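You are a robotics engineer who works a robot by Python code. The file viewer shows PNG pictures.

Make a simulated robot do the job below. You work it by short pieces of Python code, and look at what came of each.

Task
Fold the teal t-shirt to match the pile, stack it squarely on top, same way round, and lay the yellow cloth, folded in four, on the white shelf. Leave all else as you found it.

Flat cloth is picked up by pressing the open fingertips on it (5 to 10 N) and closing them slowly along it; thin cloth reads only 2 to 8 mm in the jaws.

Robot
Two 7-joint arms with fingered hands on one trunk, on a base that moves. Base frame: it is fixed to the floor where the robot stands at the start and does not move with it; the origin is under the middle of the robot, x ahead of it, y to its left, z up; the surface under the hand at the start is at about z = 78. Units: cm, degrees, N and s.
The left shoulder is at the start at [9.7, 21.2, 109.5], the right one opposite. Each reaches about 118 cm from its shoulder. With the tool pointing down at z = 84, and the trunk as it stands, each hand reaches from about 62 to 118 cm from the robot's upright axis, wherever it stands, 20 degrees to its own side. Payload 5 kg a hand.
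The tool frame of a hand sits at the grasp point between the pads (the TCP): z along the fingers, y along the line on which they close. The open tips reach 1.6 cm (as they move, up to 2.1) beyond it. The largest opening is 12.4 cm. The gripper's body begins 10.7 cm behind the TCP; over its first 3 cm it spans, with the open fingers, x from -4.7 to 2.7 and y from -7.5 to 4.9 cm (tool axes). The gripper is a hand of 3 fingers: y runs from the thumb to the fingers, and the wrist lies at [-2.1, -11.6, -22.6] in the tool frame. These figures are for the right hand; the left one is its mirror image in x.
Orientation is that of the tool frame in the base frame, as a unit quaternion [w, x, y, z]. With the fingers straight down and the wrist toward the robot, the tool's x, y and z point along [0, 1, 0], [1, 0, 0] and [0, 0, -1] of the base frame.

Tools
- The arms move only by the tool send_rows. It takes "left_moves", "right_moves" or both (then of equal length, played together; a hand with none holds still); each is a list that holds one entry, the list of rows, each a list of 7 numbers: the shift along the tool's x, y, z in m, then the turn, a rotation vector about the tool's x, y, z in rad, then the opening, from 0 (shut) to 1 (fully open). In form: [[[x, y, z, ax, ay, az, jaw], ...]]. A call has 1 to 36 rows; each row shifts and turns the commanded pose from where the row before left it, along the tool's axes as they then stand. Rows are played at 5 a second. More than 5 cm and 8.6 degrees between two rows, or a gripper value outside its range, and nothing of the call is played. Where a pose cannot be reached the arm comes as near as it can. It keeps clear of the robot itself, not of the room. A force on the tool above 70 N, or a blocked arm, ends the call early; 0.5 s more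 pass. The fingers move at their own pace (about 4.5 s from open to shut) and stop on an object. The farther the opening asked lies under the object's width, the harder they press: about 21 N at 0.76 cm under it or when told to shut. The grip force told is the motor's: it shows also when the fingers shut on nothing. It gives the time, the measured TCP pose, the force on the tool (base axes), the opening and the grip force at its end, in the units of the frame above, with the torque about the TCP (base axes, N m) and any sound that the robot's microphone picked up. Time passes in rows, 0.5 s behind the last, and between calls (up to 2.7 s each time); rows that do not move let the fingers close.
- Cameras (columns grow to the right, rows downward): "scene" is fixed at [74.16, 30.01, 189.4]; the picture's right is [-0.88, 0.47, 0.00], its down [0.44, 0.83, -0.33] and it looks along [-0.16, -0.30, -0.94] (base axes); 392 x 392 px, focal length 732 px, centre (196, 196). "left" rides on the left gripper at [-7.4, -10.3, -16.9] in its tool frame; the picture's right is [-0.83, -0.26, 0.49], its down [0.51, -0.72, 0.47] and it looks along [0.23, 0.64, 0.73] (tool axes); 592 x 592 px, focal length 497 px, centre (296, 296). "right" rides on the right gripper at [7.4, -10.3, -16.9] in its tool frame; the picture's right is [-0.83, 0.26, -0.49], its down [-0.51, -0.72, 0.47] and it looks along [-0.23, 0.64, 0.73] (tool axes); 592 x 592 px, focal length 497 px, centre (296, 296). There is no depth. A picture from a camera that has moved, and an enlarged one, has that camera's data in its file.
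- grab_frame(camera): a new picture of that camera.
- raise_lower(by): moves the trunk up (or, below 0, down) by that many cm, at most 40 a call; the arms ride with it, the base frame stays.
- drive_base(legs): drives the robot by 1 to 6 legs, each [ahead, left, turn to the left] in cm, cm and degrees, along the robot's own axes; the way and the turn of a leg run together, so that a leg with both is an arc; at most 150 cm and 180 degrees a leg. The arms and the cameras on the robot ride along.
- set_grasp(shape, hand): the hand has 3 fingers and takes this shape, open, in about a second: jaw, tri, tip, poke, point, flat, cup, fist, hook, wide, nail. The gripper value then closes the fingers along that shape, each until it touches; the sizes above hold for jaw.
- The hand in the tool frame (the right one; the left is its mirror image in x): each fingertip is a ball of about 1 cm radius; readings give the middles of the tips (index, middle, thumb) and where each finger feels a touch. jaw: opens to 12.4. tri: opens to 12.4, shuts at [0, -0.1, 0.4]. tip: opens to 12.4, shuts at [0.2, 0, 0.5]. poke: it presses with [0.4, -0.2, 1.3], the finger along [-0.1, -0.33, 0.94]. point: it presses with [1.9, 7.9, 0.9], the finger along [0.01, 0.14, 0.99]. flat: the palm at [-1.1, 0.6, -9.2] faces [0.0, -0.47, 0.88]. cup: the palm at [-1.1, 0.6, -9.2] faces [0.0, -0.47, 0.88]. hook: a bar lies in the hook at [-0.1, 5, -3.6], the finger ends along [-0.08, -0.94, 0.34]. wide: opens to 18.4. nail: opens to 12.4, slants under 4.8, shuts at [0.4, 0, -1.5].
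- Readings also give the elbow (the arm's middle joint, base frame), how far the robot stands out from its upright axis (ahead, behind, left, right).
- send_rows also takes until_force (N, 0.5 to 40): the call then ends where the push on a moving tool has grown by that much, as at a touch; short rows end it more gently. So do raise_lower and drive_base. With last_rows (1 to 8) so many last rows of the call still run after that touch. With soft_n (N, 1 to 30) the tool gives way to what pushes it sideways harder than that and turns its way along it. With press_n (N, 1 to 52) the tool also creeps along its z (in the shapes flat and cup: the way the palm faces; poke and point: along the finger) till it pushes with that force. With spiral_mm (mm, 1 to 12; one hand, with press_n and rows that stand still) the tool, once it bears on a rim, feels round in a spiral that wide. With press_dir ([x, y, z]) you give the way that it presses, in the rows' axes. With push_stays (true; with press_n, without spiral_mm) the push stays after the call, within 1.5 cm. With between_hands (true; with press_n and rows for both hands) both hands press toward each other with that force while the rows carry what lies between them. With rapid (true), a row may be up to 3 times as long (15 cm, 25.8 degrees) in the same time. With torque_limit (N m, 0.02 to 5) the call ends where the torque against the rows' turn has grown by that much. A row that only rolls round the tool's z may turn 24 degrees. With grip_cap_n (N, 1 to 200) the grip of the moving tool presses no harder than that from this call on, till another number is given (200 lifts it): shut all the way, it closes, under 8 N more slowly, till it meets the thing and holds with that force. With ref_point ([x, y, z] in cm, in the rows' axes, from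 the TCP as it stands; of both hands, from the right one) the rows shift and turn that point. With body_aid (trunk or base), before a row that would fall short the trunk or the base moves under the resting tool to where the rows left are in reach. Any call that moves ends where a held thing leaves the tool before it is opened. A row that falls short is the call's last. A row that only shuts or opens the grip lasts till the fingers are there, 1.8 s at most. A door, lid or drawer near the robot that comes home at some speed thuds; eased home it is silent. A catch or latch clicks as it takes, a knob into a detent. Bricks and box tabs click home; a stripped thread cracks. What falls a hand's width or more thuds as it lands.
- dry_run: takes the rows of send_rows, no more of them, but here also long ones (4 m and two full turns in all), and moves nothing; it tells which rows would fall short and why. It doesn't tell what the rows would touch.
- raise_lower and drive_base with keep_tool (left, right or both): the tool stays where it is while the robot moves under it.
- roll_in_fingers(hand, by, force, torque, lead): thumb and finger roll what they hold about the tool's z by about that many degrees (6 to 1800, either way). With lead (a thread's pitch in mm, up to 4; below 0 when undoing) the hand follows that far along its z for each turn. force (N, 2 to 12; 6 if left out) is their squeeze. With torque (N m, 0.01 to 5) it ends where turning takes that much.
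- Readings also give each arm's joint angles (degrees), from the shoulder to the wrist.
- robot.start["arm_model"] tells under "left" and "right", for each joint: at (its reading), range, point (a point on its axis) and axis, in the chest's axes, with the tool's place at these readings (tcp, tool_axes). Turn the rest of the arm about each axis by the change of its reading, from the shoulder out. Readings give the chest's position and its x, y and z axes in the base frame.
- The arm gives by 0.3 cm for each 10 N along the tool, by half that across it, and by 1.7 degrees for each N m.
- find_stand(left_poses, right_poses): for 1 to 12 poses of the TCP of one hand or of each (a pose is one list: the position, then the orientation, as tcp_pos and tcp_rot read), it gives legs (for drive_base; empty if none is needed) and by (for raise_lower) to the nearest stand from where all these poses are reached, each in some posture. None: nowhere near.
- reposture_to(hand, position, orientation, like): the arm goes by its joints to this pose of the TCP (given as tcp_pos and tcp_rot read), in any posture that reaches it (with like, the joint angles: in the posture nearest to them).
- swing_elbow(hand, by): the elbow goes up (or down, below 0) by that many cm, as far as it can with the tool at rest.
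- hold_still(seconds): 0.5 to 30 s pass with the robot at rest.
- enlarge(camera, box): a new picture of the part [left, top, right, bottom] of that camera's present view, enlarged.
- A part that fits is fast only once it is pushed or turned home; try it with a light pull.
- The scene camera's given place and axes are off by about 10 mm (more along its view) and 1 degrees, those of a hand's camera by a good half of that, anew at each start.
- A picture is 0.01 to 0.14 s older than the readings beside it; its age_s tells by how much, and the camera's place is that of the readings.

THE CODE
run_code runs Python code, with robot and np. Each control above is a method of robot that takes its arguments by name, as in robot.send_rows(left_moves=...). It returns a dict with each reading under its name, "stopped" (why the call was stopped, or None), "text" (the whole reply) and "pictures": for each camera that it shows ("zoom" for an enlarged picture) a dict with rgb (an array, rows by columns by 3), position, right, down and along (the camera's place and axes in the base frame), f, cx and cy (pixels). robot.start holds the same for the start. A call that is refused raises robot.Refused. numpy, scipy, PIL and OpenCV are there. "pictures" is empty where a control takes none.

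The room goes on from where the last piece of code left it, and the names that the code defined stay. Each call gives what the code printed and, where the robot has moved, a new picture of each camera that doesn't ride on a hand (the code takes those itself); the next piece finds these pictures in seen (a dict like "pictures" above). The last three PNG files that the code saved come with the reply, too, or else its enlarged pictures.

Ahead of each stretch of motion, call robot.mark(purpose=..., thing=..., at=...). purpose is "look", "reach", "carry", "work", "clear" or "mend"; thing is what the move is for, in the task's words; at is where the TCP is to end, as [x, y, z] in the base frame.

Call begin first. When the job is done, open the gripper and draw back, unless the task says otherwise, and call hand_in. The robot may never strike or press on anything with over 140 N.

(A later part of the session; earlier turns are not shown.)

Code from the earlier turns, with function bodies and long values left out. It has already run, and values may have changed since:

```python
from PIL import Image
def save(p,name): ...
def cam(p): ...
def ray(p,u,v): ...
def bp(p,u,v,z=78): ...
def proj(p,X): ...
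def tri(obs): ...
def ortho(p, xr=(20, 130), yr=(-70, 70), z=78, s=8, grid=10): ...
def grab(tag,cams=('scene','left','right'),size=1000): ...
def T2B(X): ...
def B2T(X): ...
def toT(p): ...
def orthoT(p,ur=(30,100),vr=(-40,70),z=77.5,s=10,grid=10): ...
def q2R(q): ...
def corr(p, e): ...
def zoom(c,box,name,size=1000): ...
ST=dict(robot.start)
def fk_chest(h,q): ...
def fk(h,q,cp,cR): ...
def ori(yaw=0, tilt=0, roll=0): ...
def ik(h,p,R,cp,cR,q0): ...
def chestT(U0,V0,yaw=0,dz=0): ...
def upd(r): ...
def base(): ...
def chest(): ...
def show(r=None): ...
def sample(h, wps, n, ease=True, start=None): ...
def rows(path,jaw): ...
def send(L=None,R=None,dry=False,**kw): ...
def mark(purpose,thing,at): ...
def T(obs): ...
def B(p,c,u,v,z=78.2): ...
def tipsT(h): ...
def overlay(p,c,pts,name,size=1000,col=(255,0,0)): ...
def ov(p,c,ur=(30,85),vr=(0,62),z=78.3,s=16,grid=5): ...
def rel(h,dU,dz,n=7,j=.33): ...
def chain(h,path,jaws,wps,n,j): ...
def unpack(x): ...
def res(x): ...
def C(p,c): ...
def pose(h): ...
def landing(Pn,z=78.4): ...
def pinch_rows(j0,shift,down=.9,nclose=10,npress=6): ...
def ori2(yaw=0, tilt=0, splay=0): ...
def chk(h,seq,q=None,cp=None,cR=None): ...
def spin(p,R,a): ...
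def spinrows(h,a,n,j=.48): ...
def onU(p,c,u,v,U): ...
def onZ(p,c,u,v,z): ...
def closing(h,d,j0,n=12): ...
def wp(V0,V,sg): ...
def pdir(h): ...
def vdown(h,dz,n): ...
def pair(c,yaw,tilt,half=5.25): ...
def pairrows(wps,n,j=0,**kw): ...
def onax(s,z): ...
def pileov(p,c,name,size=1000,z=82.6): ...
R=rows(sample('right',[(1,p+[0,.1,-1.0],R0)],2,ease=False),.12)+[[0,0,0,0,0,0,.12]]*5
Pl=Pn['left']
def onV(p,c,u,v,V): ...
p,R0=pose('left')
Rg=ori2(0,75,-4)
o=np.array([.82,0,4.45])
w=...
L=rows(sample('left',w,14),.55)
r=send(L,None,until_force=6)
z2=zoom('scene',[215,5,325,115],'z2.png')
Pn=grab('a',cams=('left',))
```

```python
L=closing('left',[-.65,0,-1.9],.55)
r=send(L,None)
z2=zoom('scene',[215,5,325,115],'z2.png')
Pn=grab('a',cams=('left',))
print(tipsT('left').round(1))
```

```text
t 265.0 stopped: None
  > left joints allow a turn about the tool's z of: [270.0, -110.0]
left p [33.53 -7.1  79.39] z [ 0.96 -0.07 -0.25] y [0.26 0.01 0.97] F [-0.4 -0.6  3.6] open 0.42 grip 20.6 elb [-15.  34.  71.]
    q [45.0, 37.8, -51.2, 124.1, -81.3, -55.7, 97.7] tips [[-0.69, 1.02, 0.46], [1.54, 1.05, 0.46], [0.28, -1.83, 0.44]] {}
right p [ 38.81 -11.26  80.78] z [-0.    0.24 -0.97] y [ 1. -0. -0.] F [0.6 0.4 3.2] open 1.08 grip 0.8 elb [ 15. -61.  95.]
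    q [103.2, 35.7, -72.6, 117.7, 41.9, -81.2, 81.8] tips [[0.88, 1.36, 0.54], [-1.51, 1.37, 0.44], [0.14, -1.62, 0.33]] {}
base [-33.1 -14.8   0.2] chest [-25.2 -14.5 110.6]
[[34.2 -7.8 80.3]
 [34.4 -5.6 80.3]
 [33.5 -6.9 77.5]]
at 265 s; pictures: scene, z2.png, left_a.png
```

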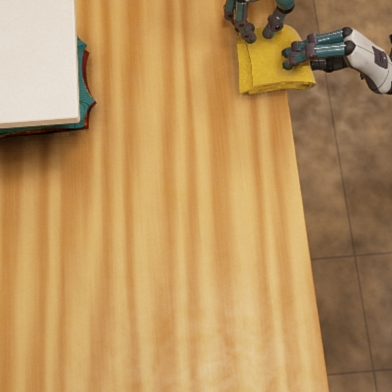

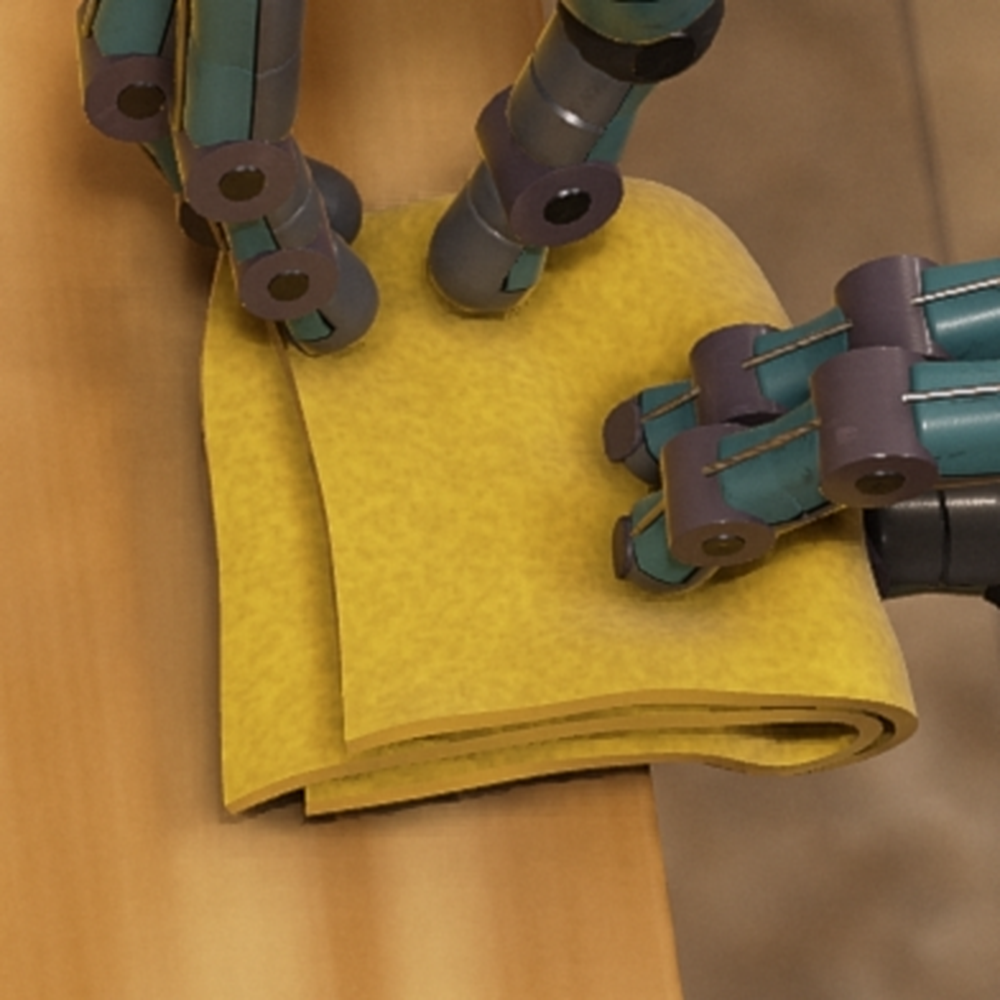

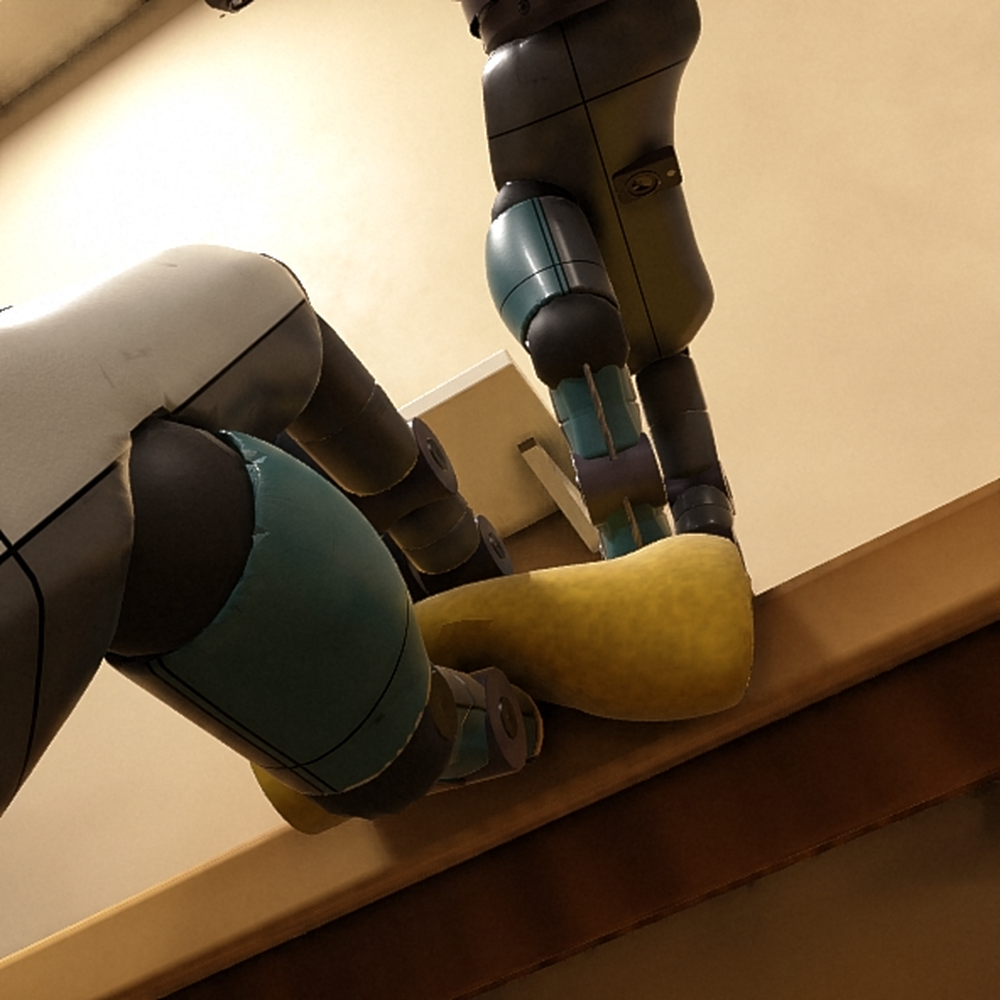

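```python
pr,Rr=pose('right'); pl,Rl=pose('left')
n=34
pR=sample('right',[(.25,pr+[.3,-1,3.3],Rr),(.6,(39.5,-20,88),ori2(0,8,9)),(1,(39,-31,91),ori2(0,18,3))],18); pR+=[pR[-1]]*(n-18)
R=rows(pR,np.r_[[.12]*3,np.linspace(.12,1,22),[1]*9])
pL=[(pl,Rl)]*9+sample('left',[(.16,(34.3,-6.8,84),ori2(0,75,-4)),(.42,(39.5,-3.5,96),ori2(0,74,-4)),(.75,(48.5,1.5,112),ori2(0,73,-3)),(1,(58,4,121.5),ori2(0,72,-2))],n-9)
L=rows(pL,0)
print(np.round([np.linalg.norm((a[0]+a[1]@[-7.4,-10.3,-16.9])-(b[0]+b[1]@[7.4,-10.3,-16.9])) for a,b in zip(pL,pR)],0))
d=send(L,R,dry=True)
if 'every row' in d['text']:
    mark('carry','yellow cloth',(76,5,113.8))
    r=send(L,R)
    Pn=grab('a',cams=('left','scene'))
```

```text
[29. 30. 30. 31. 31. 32. 32. 33. 33. 33. 32. 32. 31. 30. 29. 28. 26. 25.
 23. 22. 20. 19. 18. 18. 18. 19. 20. 21. 22. 23. 25. 26. 27. 28. 29.]
DRY: every row is in reach
left fingertips at the last pose, as now bent (base frame): [[55.9, -19.4, 121.7], [56.8, -17.4, 121.8], [55.3, -18.2, 119.1]]
right fingertips at the last pose, as now bent (base frame): [[25.8, -43.4, 91.5], [24.9, -45.5, 91.3], [22.8, -42.9, 90.7]]
t 272.2 stopped: None
  > left joints allow a turn about the tool's z of: [70.0, -160.0]
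  > right joints allow a turn about the tool's z of: [90.0, -240.0]
left p [ 58.24   3.89 121.26] z [ 0.95 -0.04 -0.31] y [ 0.31 -0.    0.95] F [-0.8 -0.1 -0.3] open 0.39 grip 20.9 elb [10. 36. 93.]
    q [95.2, 40.4, -39.6, 112.0, -10.5, -51.1, 61.2] tips [[-0.69, 1.02, 0.46], [1.51, 1.0, 0.51], [0.28, -1.83, 0.44]] {}
right p [ 38.98 -30.89  90.81] z [ 0.31  0.05 -0.95] y [0.95 0.   0.31] F [-0.   0.6  0.1] open 12.18 grip 0.0 elb [  4. -74. 102.]
    q [107.4, 58.3, -69.4, 131.4, 35.1, -78.5, 72.6] tips [[0.93, 7.2, 0.37], [-1.49, 7.22, 0.52], [0.01, -7.23, 0.18]] {}
base [-33.1 -14.8   0.2] chest [-25.2 -14.5 110.7]
at 273 s; pictures: scene, left_a.png, scene_a.png
```

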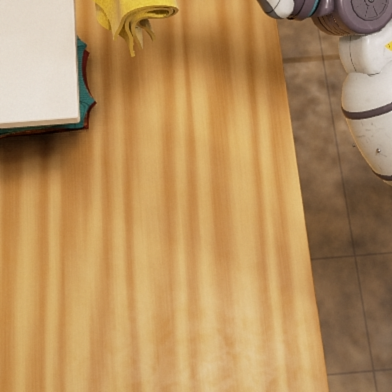

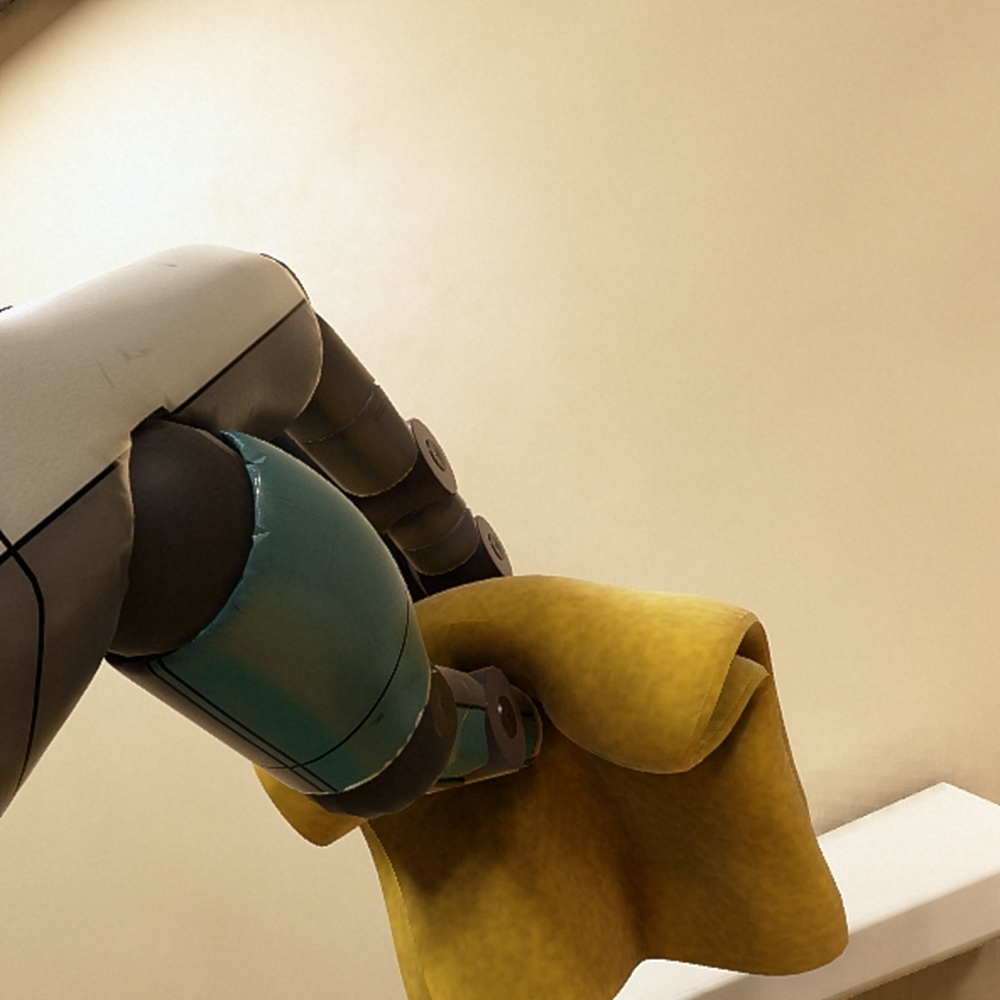

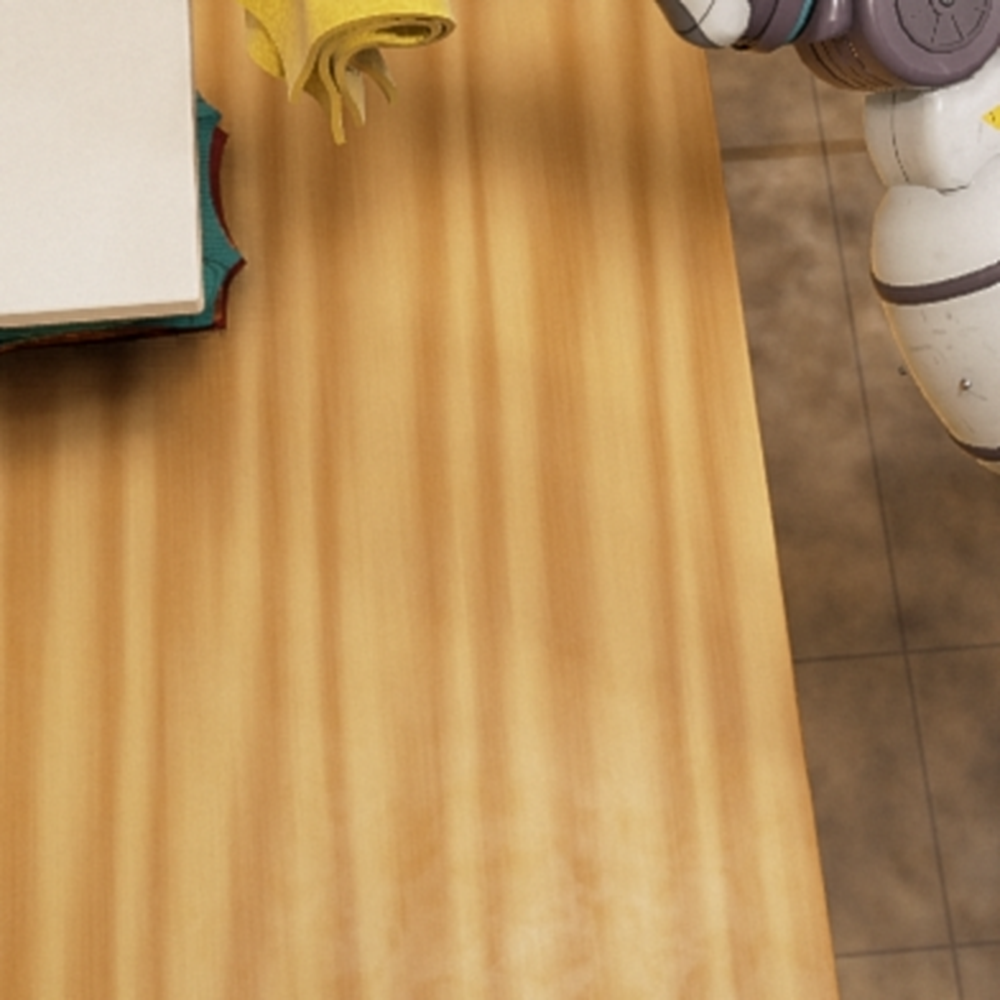

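```python
z2=zoom('scene',[80,0,190,110],'z2.png')
Pl=Pn['left']
for u,v in[(840,955),(800,975),(640,962),(410,998),(322,845),(680,772)]: print((u,v),[onU(Pl,'left',u,v,U_).tolist() for U_ in(57,60,63)])
print('shelf corner',onU(Pl,'left',943,783,94),onU(Pl,'left',850,925,66.8))
for u,v in[(340,143),(362,125),(390,100),(293,100),(275,78),(455,28)]: print((u,v),[onV(Pn['scene'],'scene',u,v,V_).tolist() for V_ in(5,8,10)])
```

```text
(840, 955) [[57.0, -0.9, 112.5], [60.0, -0.6, 111.9], [63.0, -0.3, 111.4]]
(800, 975) [[57.0, -0.0, 112.4], [60.0, 0.4, 111.9], [63.0, 0.9, 111.3]]
(640, 962) [[57.0, 2.9, 113.7], [60.0, 3.7, 113.3], [63.0, 4.6, 112.9]]
(410, 998) [[57.0, 8.1, 114.8], [60.0, 9.8, 114.6], [63.0, 11.5, 114.4]]
(322, 845) [[57.0, 9.1, 118.7], [60.0, 11.0, 119.1], [63.0, 12.8, 119.5]]
(680, 772) [[57.0, 0.4, 116.7], [60.0, 0.9, 116.8], [63.0, 1.4, 116.9]]
shelf corner [ 94.   -6.9 111.3] [ 66.8  -0.5 111.2]
(340, 143) [[60.2, 5.0, 103.6], [60.0, 8.0, 108.7], [59.9, 10.0, 112.1]]
(362, 125) [[59.0, 5.0, 105.2], [58.8, 8.0, 110.2], [58.8, 10.0, 113.6]]
(390, 100) [[57.4, 5.0, 107.5], [57.4, 8.0, 112.3], [57.3, 10.0, 115.6]]
(293, 100) [[62.3, 5.0, 108.1], [62.0, 8.0, 112.9], [61.8, 10.0, 116.2]]
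(275, 78) [[63.0, 5.0, 110.2], [62.6, 8.0, 114.9], [62.4, 10.0, 118.1]]
(455, 28) [[54.0, 5.0, 113.5], [54.1, 8.0, 118.0], [54.2, 10.0, 121.1]]
at 273 s; pictures: z2.png
```

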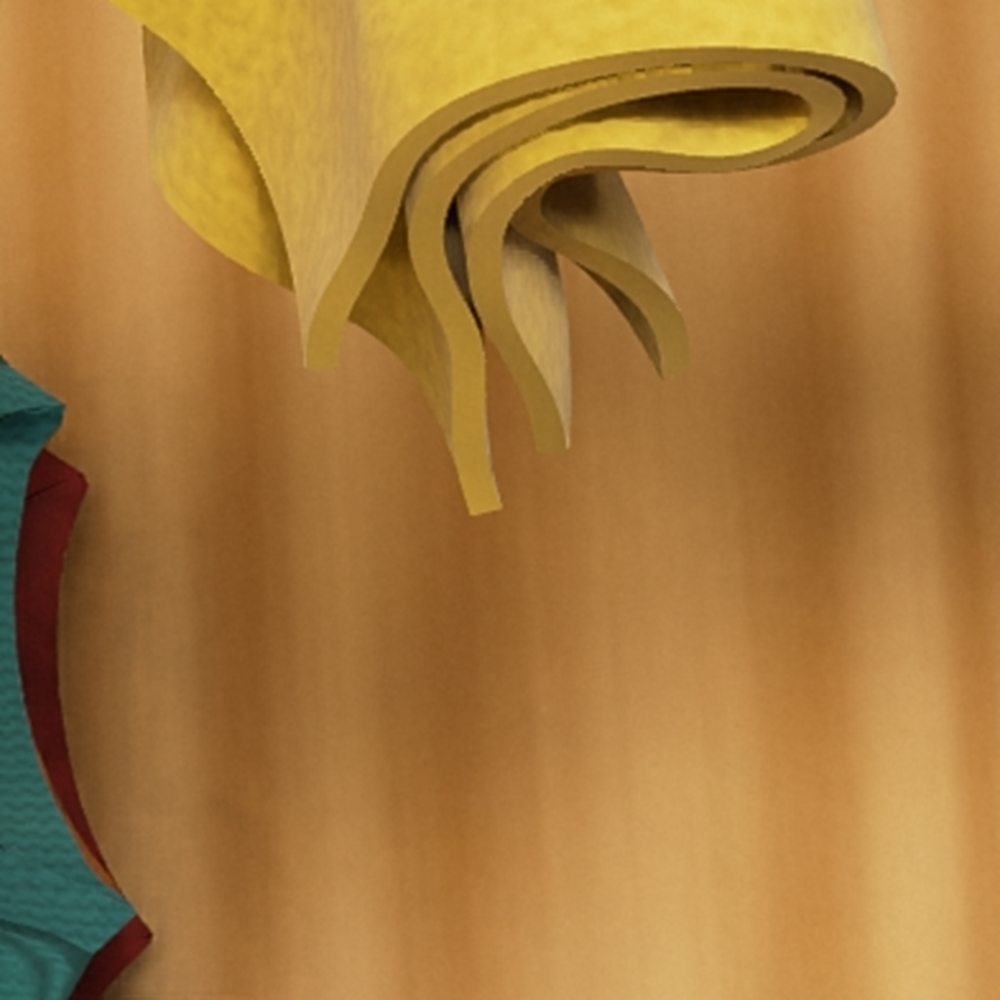

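```python
pl,Rl=pose('left')
p1=sample('left',[(.17,(61,4.3,124.2),ori2(0,72,-2)),(.5,(72,5.4,125.2),ori2(0,71,-1)),(.86,(84.5,6,124.2),ori2(0,70,0)),(1,(87,6,121.8),ori2(0,70,0))],18)
p1,jw=chain('left',p1,[0]*18,[(.4,(85,6,120),ori2(0,68,0)),(1,(80.5,6,117.6),ori2(0,65,0))],10,0)
L=rows(p1,jw)
# clearance of camera, thumb base and wrist from the shelf slab
def clr(P):
    d=np.array([max(66.8-P[0],0,P[0]-94),max(-7.5-P[1],0,P[1]-16.5),max(109.4-P[2],0,P[2]-111.2)]); return np.linalg.norm(d)
for nm,q_ in(('cam',[-7.4,-10.3,-16.9]),('thumb',[0,-8.3,-11]),('wrist',[2.1,-11.6,-22.6])): print(nm,min(clr(p+R_@np.array(q_)) for p,R_ in p1).round(1))
d=send(L,None,dry=True)
if 'every row' in d['text']:
    r=send(L,None)
    Pn=grab('a',cams=('left',))
    z2=zoom('scene',[0,0,140,140],'z2.png')
```

```text
cam 5.7
thumb 3.5
wrist 9.0
DRY: every row is in reach
left fingertips at the last pose, as now bent (base frame): [[77.4, -25.9, 117.9], [78.2, -23.9, 117.9], [76.5, -24.6, 115.4]]
t 279.4 stopped: None
  > left joints allow a turn about the tool's z of: [140.0, -160.0]
left p [ 80.44   6.03 117.47] z [ 0.91  0.   -0.43] y [0.43 0.   0.91] F [-0.8 -0.1  0.1] open 0.36 grip 20.8 elb [19. 26. 98.]
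    q [107.2, 26.3, -44.5, 71.0, -8.9, -32.3, 57.7] tips [[-0.69, 1.02, 0.46], [1.51, 1.0, 0.51], [0.28, -1.83, 0.44]] {}
right p [ 38.95 -30.91  90.84] z [ 0.31  0.05 -0.95] y [0.95 0.   0.31] F [-0.1  0.7  0.4] open 12.18 grip 0.0 elb [  4. -74. 102.]
    q [107.4, 58.3, -69.4, 131.4, 35.2, -78.5, 72.6] tips [[0.93, 7.2, 0.37], [-1.49, 7.22, 0.52], [0.01, -7.23, 0.18]] {}
base [-33.1 -14.8   0.2] chest [-25.2 -14.5 110.7]
at 280 s; pictures: scene, left_a.png, z2.png
```

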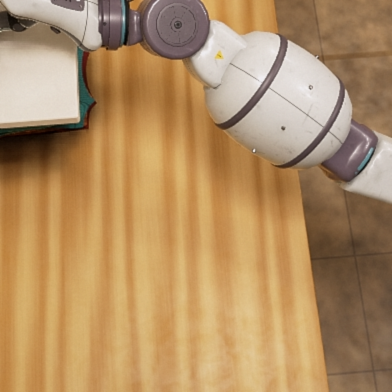

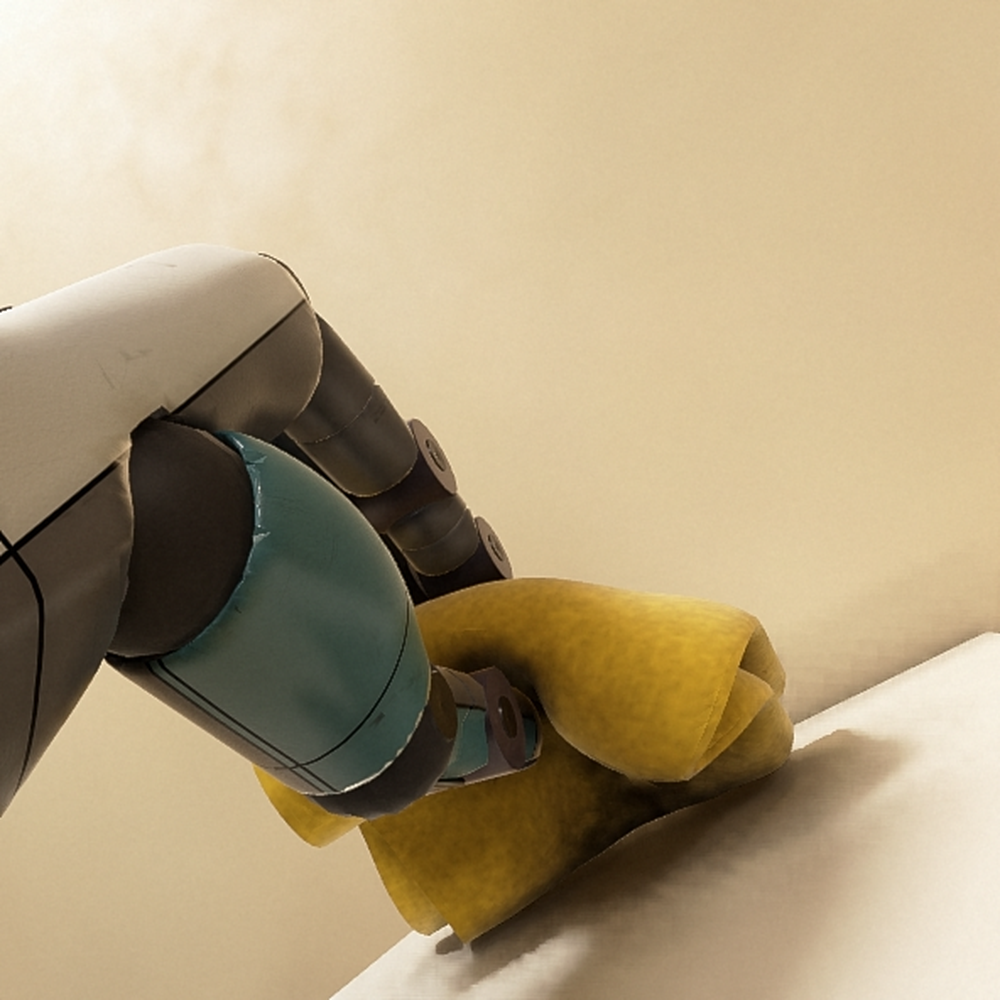

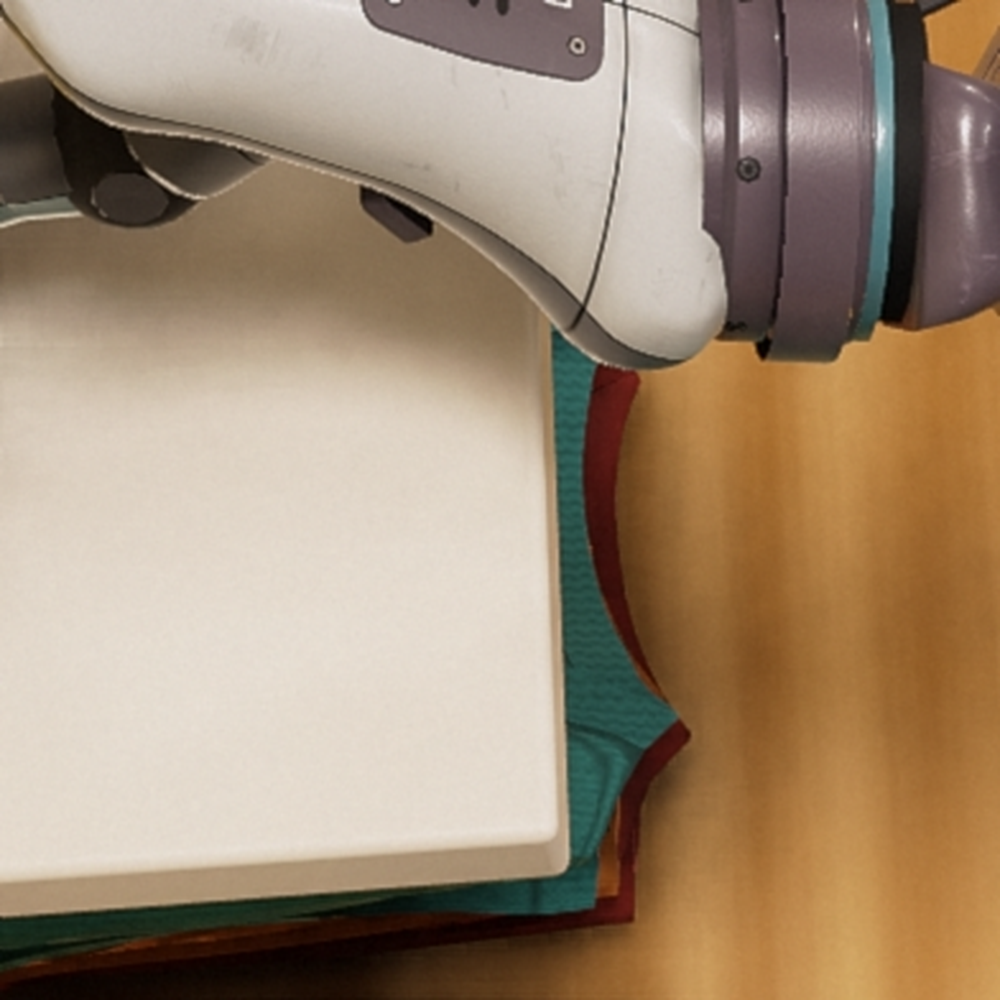

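```python
z3=zoom('left',[190,400,490,592],'z3.png')
Image.fromarray(z3['rgb']).resize((1200,768),Image.LANCZOS).save('z3.png')
Pl=Pn['left']
print(B(Pl,'left',467,945,111.3),B(Pl,'left',630,835,111.3),B(Pl,'left',430,936,111.5),B(Pl,'left',770,775,111.4),B(Pl,'left',990,632,111.2),B(Pl,'left',410,933,111.2),B(Pl,'left',335,995,111.2))
print(z3['rgb'].shape)
```

```text
[ 81.4  10.1 111.3] [ 86.7   6.4 111.3] [ 84.1  12.5 111.5] [ 84.8   1.5 111.4] [ 94.8  -6.7 111.2] [ 89.   16.  111.2] [ 83.7  16.  111.2]
(592, 592, 3)
at 280 s; pictures: z3.png
```

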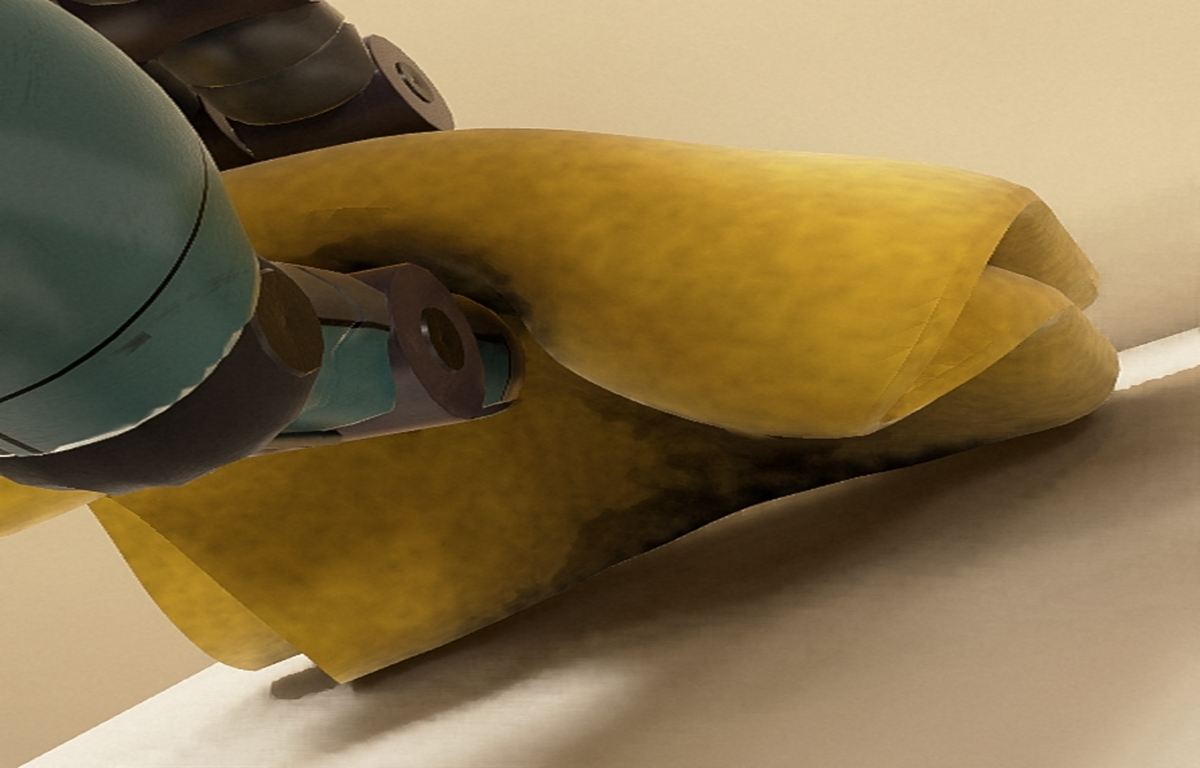

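```python
p1=sample('left',[(.45,(77.3,5.0,116.3),ori2(0,61,0)),(1,(73.8,4.7,114.5),ori2(0,52,0))],12)
L=rows(p1,0)
for nm,q_ in(('cam',[-7.4,-10.3,-16.9]),('thumb',[0,-8.3,-11]),('thumbmid',[0,-5.5,-5]),('wrist',[2.1,-11.6,-22.6])): print(nm,min(clr(p+R_@np.array(q_)) for p,R_ in p1).round(1))
r=send(L,None,until_force=5)
Pn=grab('a',cams=('left',))
z2=zoom('scene',[0,0,140,140],'z2.png')
print(tipsT('left').round(1))
```

```text
cam 7.3
thumb 3.4
thumbmid 2.1
wrist 12.9
t 283.3 stopped: None
  > left joints allow a turn about the tool's z of: [40.0, -170.0]
left p [ 73.89   4.74 114.52] z [ 0.79 -0.   -0.62] y [ 0.62 -0.01  0.79] F [-0.7  0.1  0.1] open 0.36 grip 21.2 elb [17. 31. 99.]
    q [108.7, 32.9, -49.7, 83.9, 10.1, -48.4, 49.7] tips [[-0.63, 0.86, 0.55], [1.53, 0.88, 0.39], [0.22, -1.96, 0.42]] {}
right p [ 38.97 -30.91  90.83] z [ 0.31  0.05 -0.95] y [0.95 0.   0.31] F [-0.2  0.6  0.1] open 12.18 grip 0.1 elb [  4. -74. 102.]
    q [107.4, 58.3, -69.3, 131.4, 35.2, -78.5, 72.6] tips [[0.93, 7.2, 0.37], [-1.49, 7.22, 0.52], [0.01, -7.23, 0.18]] {}
base [-33.1 -14.8   0.2] chest [-25.2 -14.5 110.6]
[[ 74.8   4.1 114.9]
 [ 74.7   6.3 115. ]
 [ 73.    5.  112.7]]
at 283 s; pictures: scene, left_a.png, z2.png
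```

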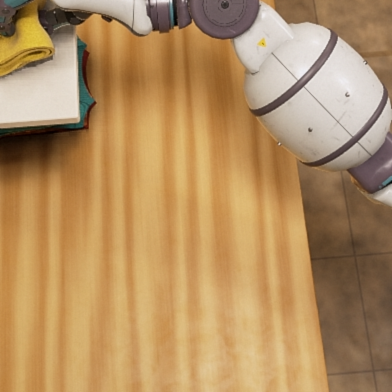

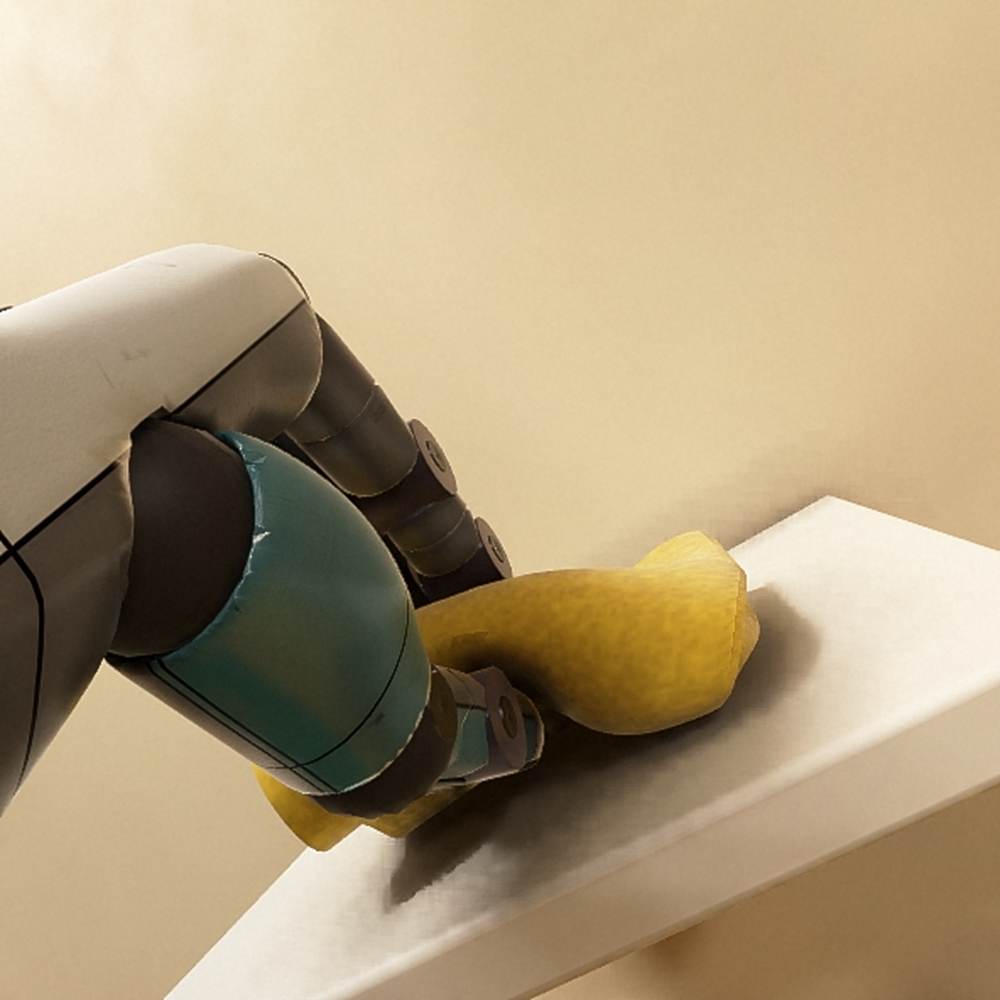

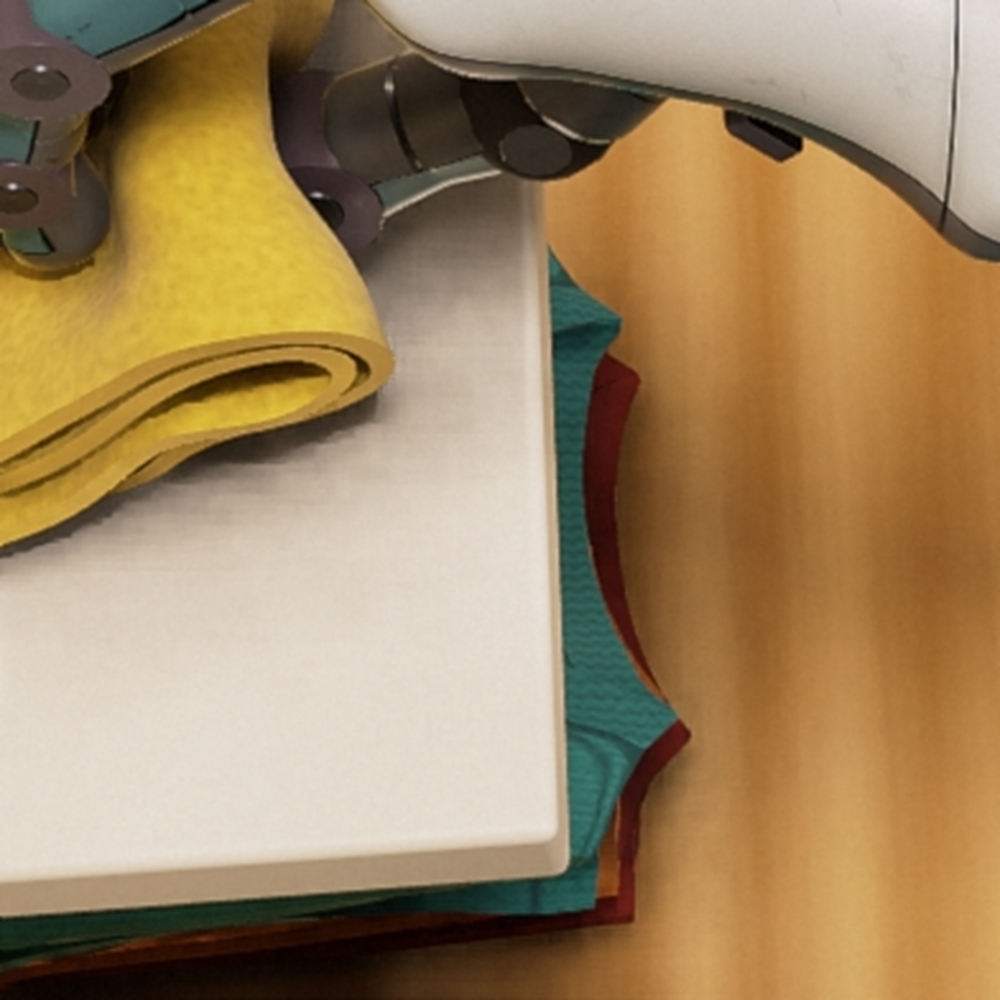

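```python
z3=zoom('left',[140,400,340,592],'z3.png')
a=np.asarray(z3['rgb']).astype(float)/255
Image.fromarray((a**.6*255).astype(np.uint8)).resize((1100,1100),Image.LANCZOS).save('z3.png')
z4=zoom('scene',[0,20,70,90],'z4.png')
print('fold edge',B(z2,'scene',393,360,114.3),B(z2,'scene',270,80,116),'shelf edge',B(z2,'scene',550,400,110.5),B(z2,'scene',0,550,111.6))
```

```text
fold edge [ 69.1   9.8 114.3] [ 70.7   5.4 116. ] shelf edge [ 67.    8.5 110.5] [ 76.2  11.3 111.6]
at 283 s; pictures: z3.png, z4.png
```

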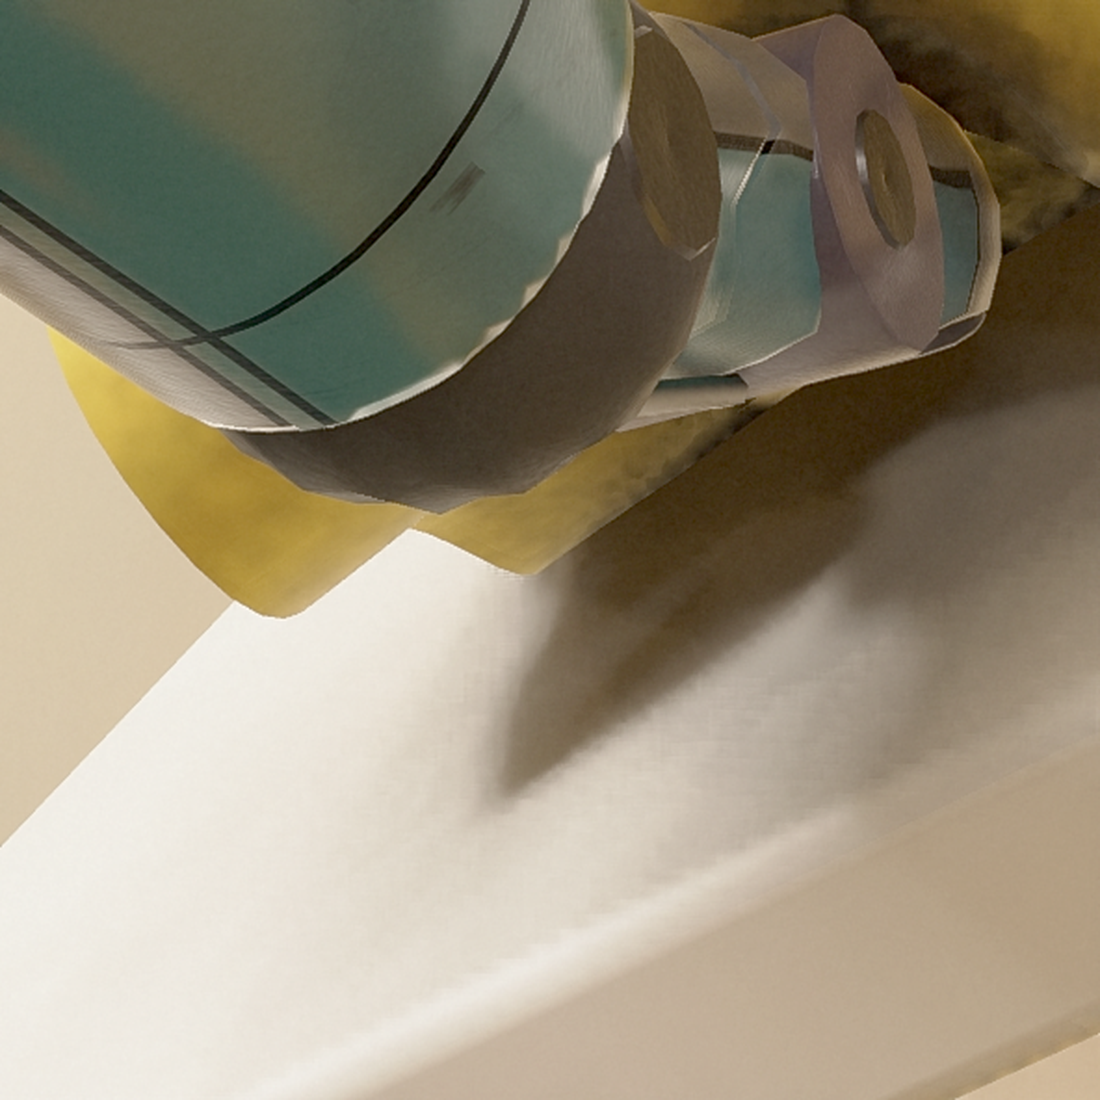

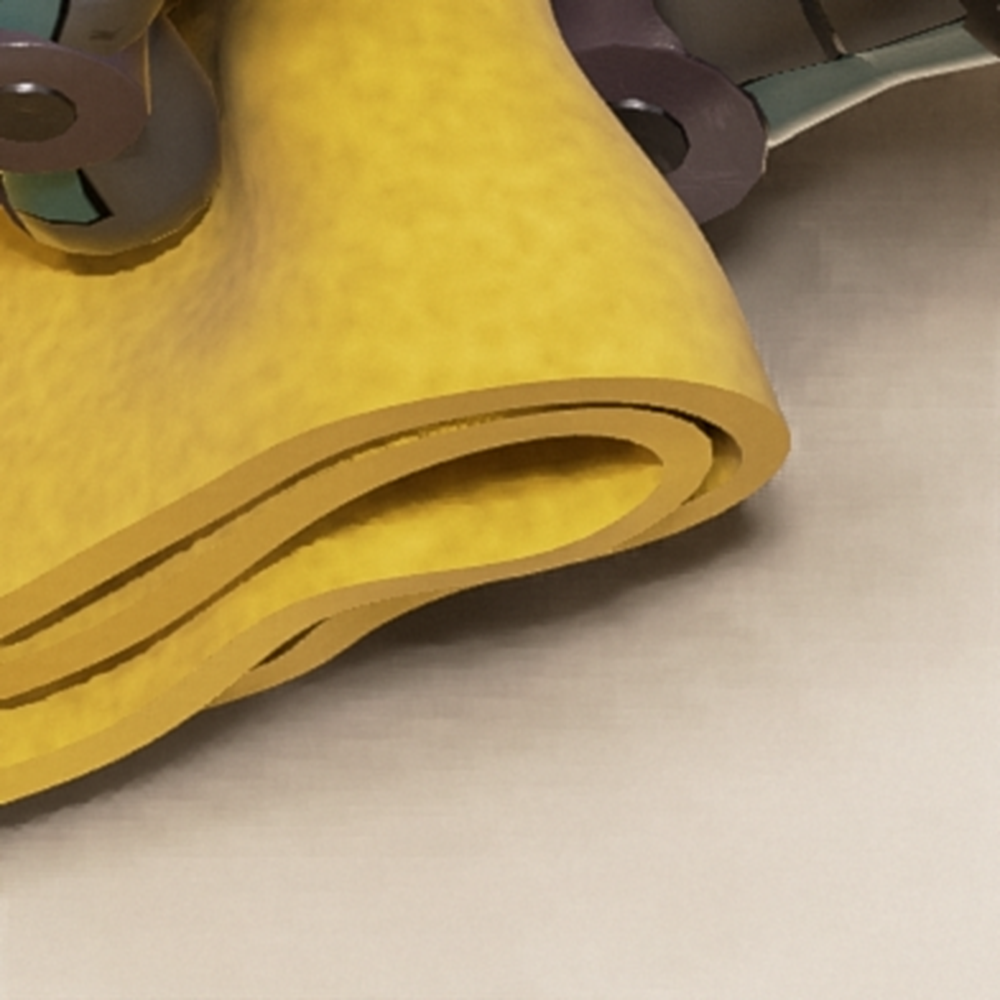

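```python
p1=sample('left',[(.5,(75.8,4.8,114.3),ori2(-1,45,0)),(1,(77.4,4.9,114.15),ori2(-2,32,0))],10)
L=rows(p1,0)
d=send(L,None,dry=True)
r=send(L,None,until_force=5)
Pn=grab('a',cams=('left',))
z2=zoom('scene',[0,0,140,140],'z2.png')
print(tipsT('left').round(1))
```

```text
DRY: every row is in reach
left fingertips at the last pose, as now bent (base frame): [[74.2, -25.8, 113.9], [75.0, -23.8, 114.0], [72.3, -24.0, 112.5]]
t 285.9 stopped: None
  > left joints allow a turn about the tool's z of: [70.0, -90.0]
left p [ 77.33   4.9  114.18] z [ 0.53 -0.02 -0.84] y [ 0.84 -0.03  0.53] F [-0.3 -0.1  0.2] open 0.33 grip 21.7 elb [ 20.  26. 107.]
    q [119.8, 27.0, -53.4, 66.0, 35.4, -56.7, 31.9] tips [[-0.68, 0.74, 0.37], [1.58, 0.76, 0.4], [0.22, -1.96, 0.42]] {}
right p [ 38.95 -30.9   90.84] z [ 0.31  0.05 -0.95] y [0.95 0.   0.31] F [-0.2  0.6  0.1] open 12.18 grip 0.0 elb [  4. -74. 102.]
    q [107.4, 58.3, -69.4, 131.4, 35.2, -78.5, 72.6] tips [[0.93, 7.2, 0.37], [-1.49, 7.22, 0.52], [0.01, -7.23, 0.18]] {}
base [-33.1 -14.8   0.2] chest [-25.2 -14.5 110.6]
[[ 78.1   4.2 114.3]
 [ 78.2   6.4 114.3]
 [ 75.9   5.2 112.8]]
at 286 s; pictures: scene, left_a.png, z2.png
```

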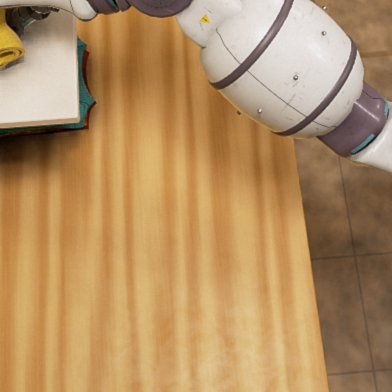

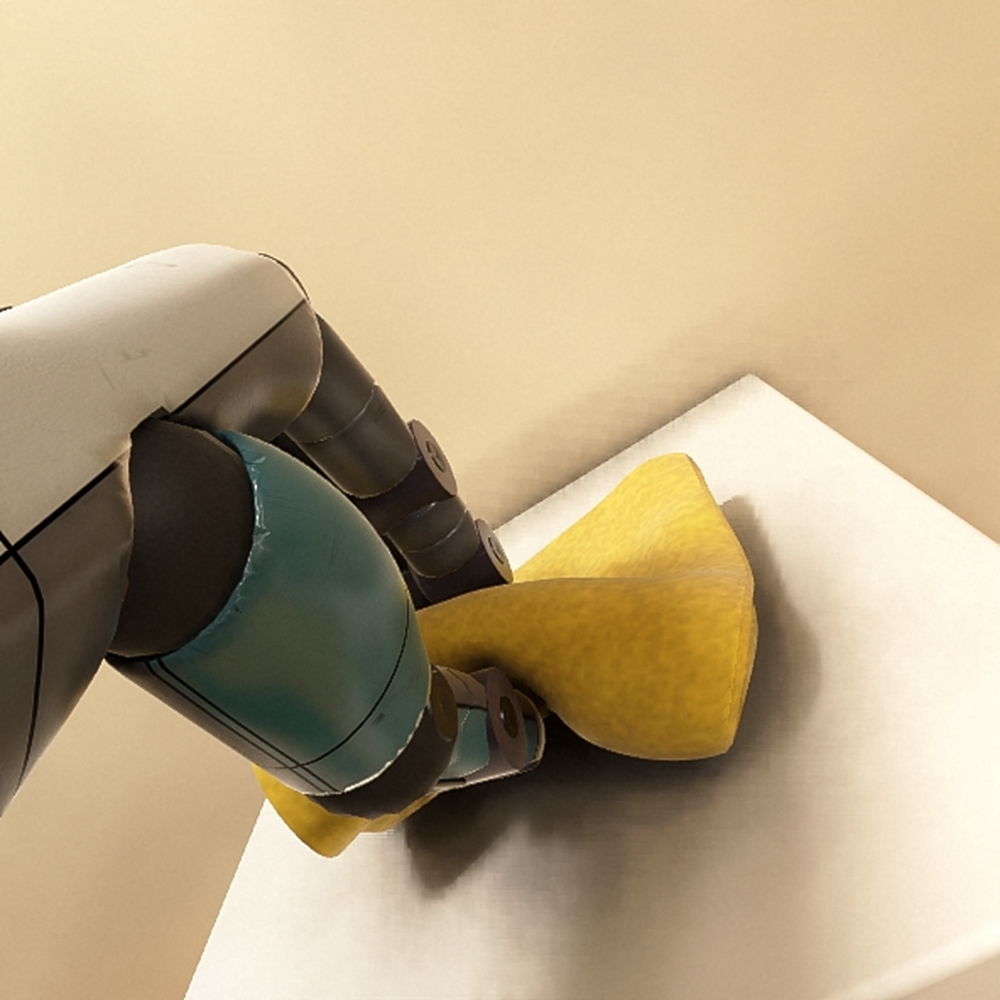

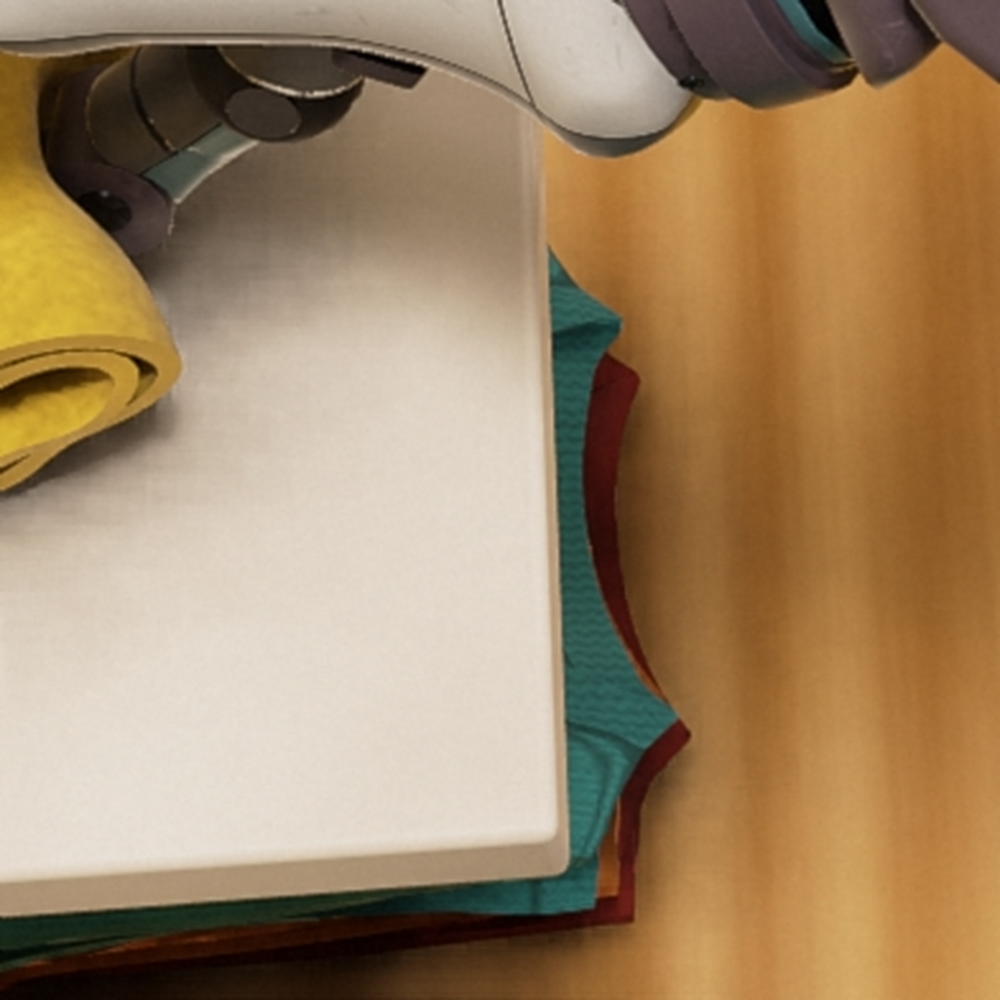

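```python
p,R0=pose('left')
p1=sample('left',[(.3,p+[0,0,.45],R0),(1,p+[-1.8,0,1.45],ori2(-2,28,0))],12,ease=False); jw=list(np.linspace(0.05,.6,13)[1:])
p1,jw=chain('left',p1,jw,[(.3,p+[-5,0,1.7],ori2(-2,26,0)),(.6,p+[-7.5,1.5,4.5],ori2(-3,21,0)),(1,(67,11,122),ori2(-5,14,0))],14,.6)
L=rows(p1,jw)
d=send(L,None,dry=True)
if 'every row' in d['text']:
    mark('clear','yellow cloth',(67,11,122))
    r=send(L,None)
    Pn=grab('a',cams=('left',))
    z2=zoom('scene',[0,0,140,140],'z2.png')
```

```text
DRY: every row is in reach
left fingertips at the last pose, as now bent (base frame): [[66.8, -16.2, 121.5], [67.8, -14.2, 121.5], [64.9, -14.2, 120.9]]
t 291.7 stopped: None
  > left joints allow a turn about the tool's z of: [60.0, -100.0]
left p [ 67.04  11.05 122.09] z [ 0.23 -0.02 -0.97] y [ 0.97 -0.09  0.23] F [ 0.  -0.1  0. ] open 7.26 grip 0.0 elb [ 18.  29. 114.]
    q [129.5, 31.3, -50.9, 65.6, 54.9, -80.9, 19.2] tips [[-0.95, 4.66, 0.51], [1.61, 4.55, 0.51], [-0.06, -4.76, 0.37]] {}
right p [ 38.95 -30.91  90.84] z [ 0.31  0.05 -0.95] y [0.95 0.   0.31] F [-0.2  0.5 -0.1] open 12.18 grip 0.1 elb [  4. -74. 102.]
    q [107.5, 58.3, -69.3, 131.4, 35.2, -78.5, 72.6] tips [[0.93, 7.2, 0.37], [-1.49, 7.22, 0.52], [0.01, -7.23, 0.18]] {}
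base [-33.1 -14.8   0.2] chest [-25.2 -14.5 110.6]
at 292 s; pictures: scene, left_a.png, z2.png
```

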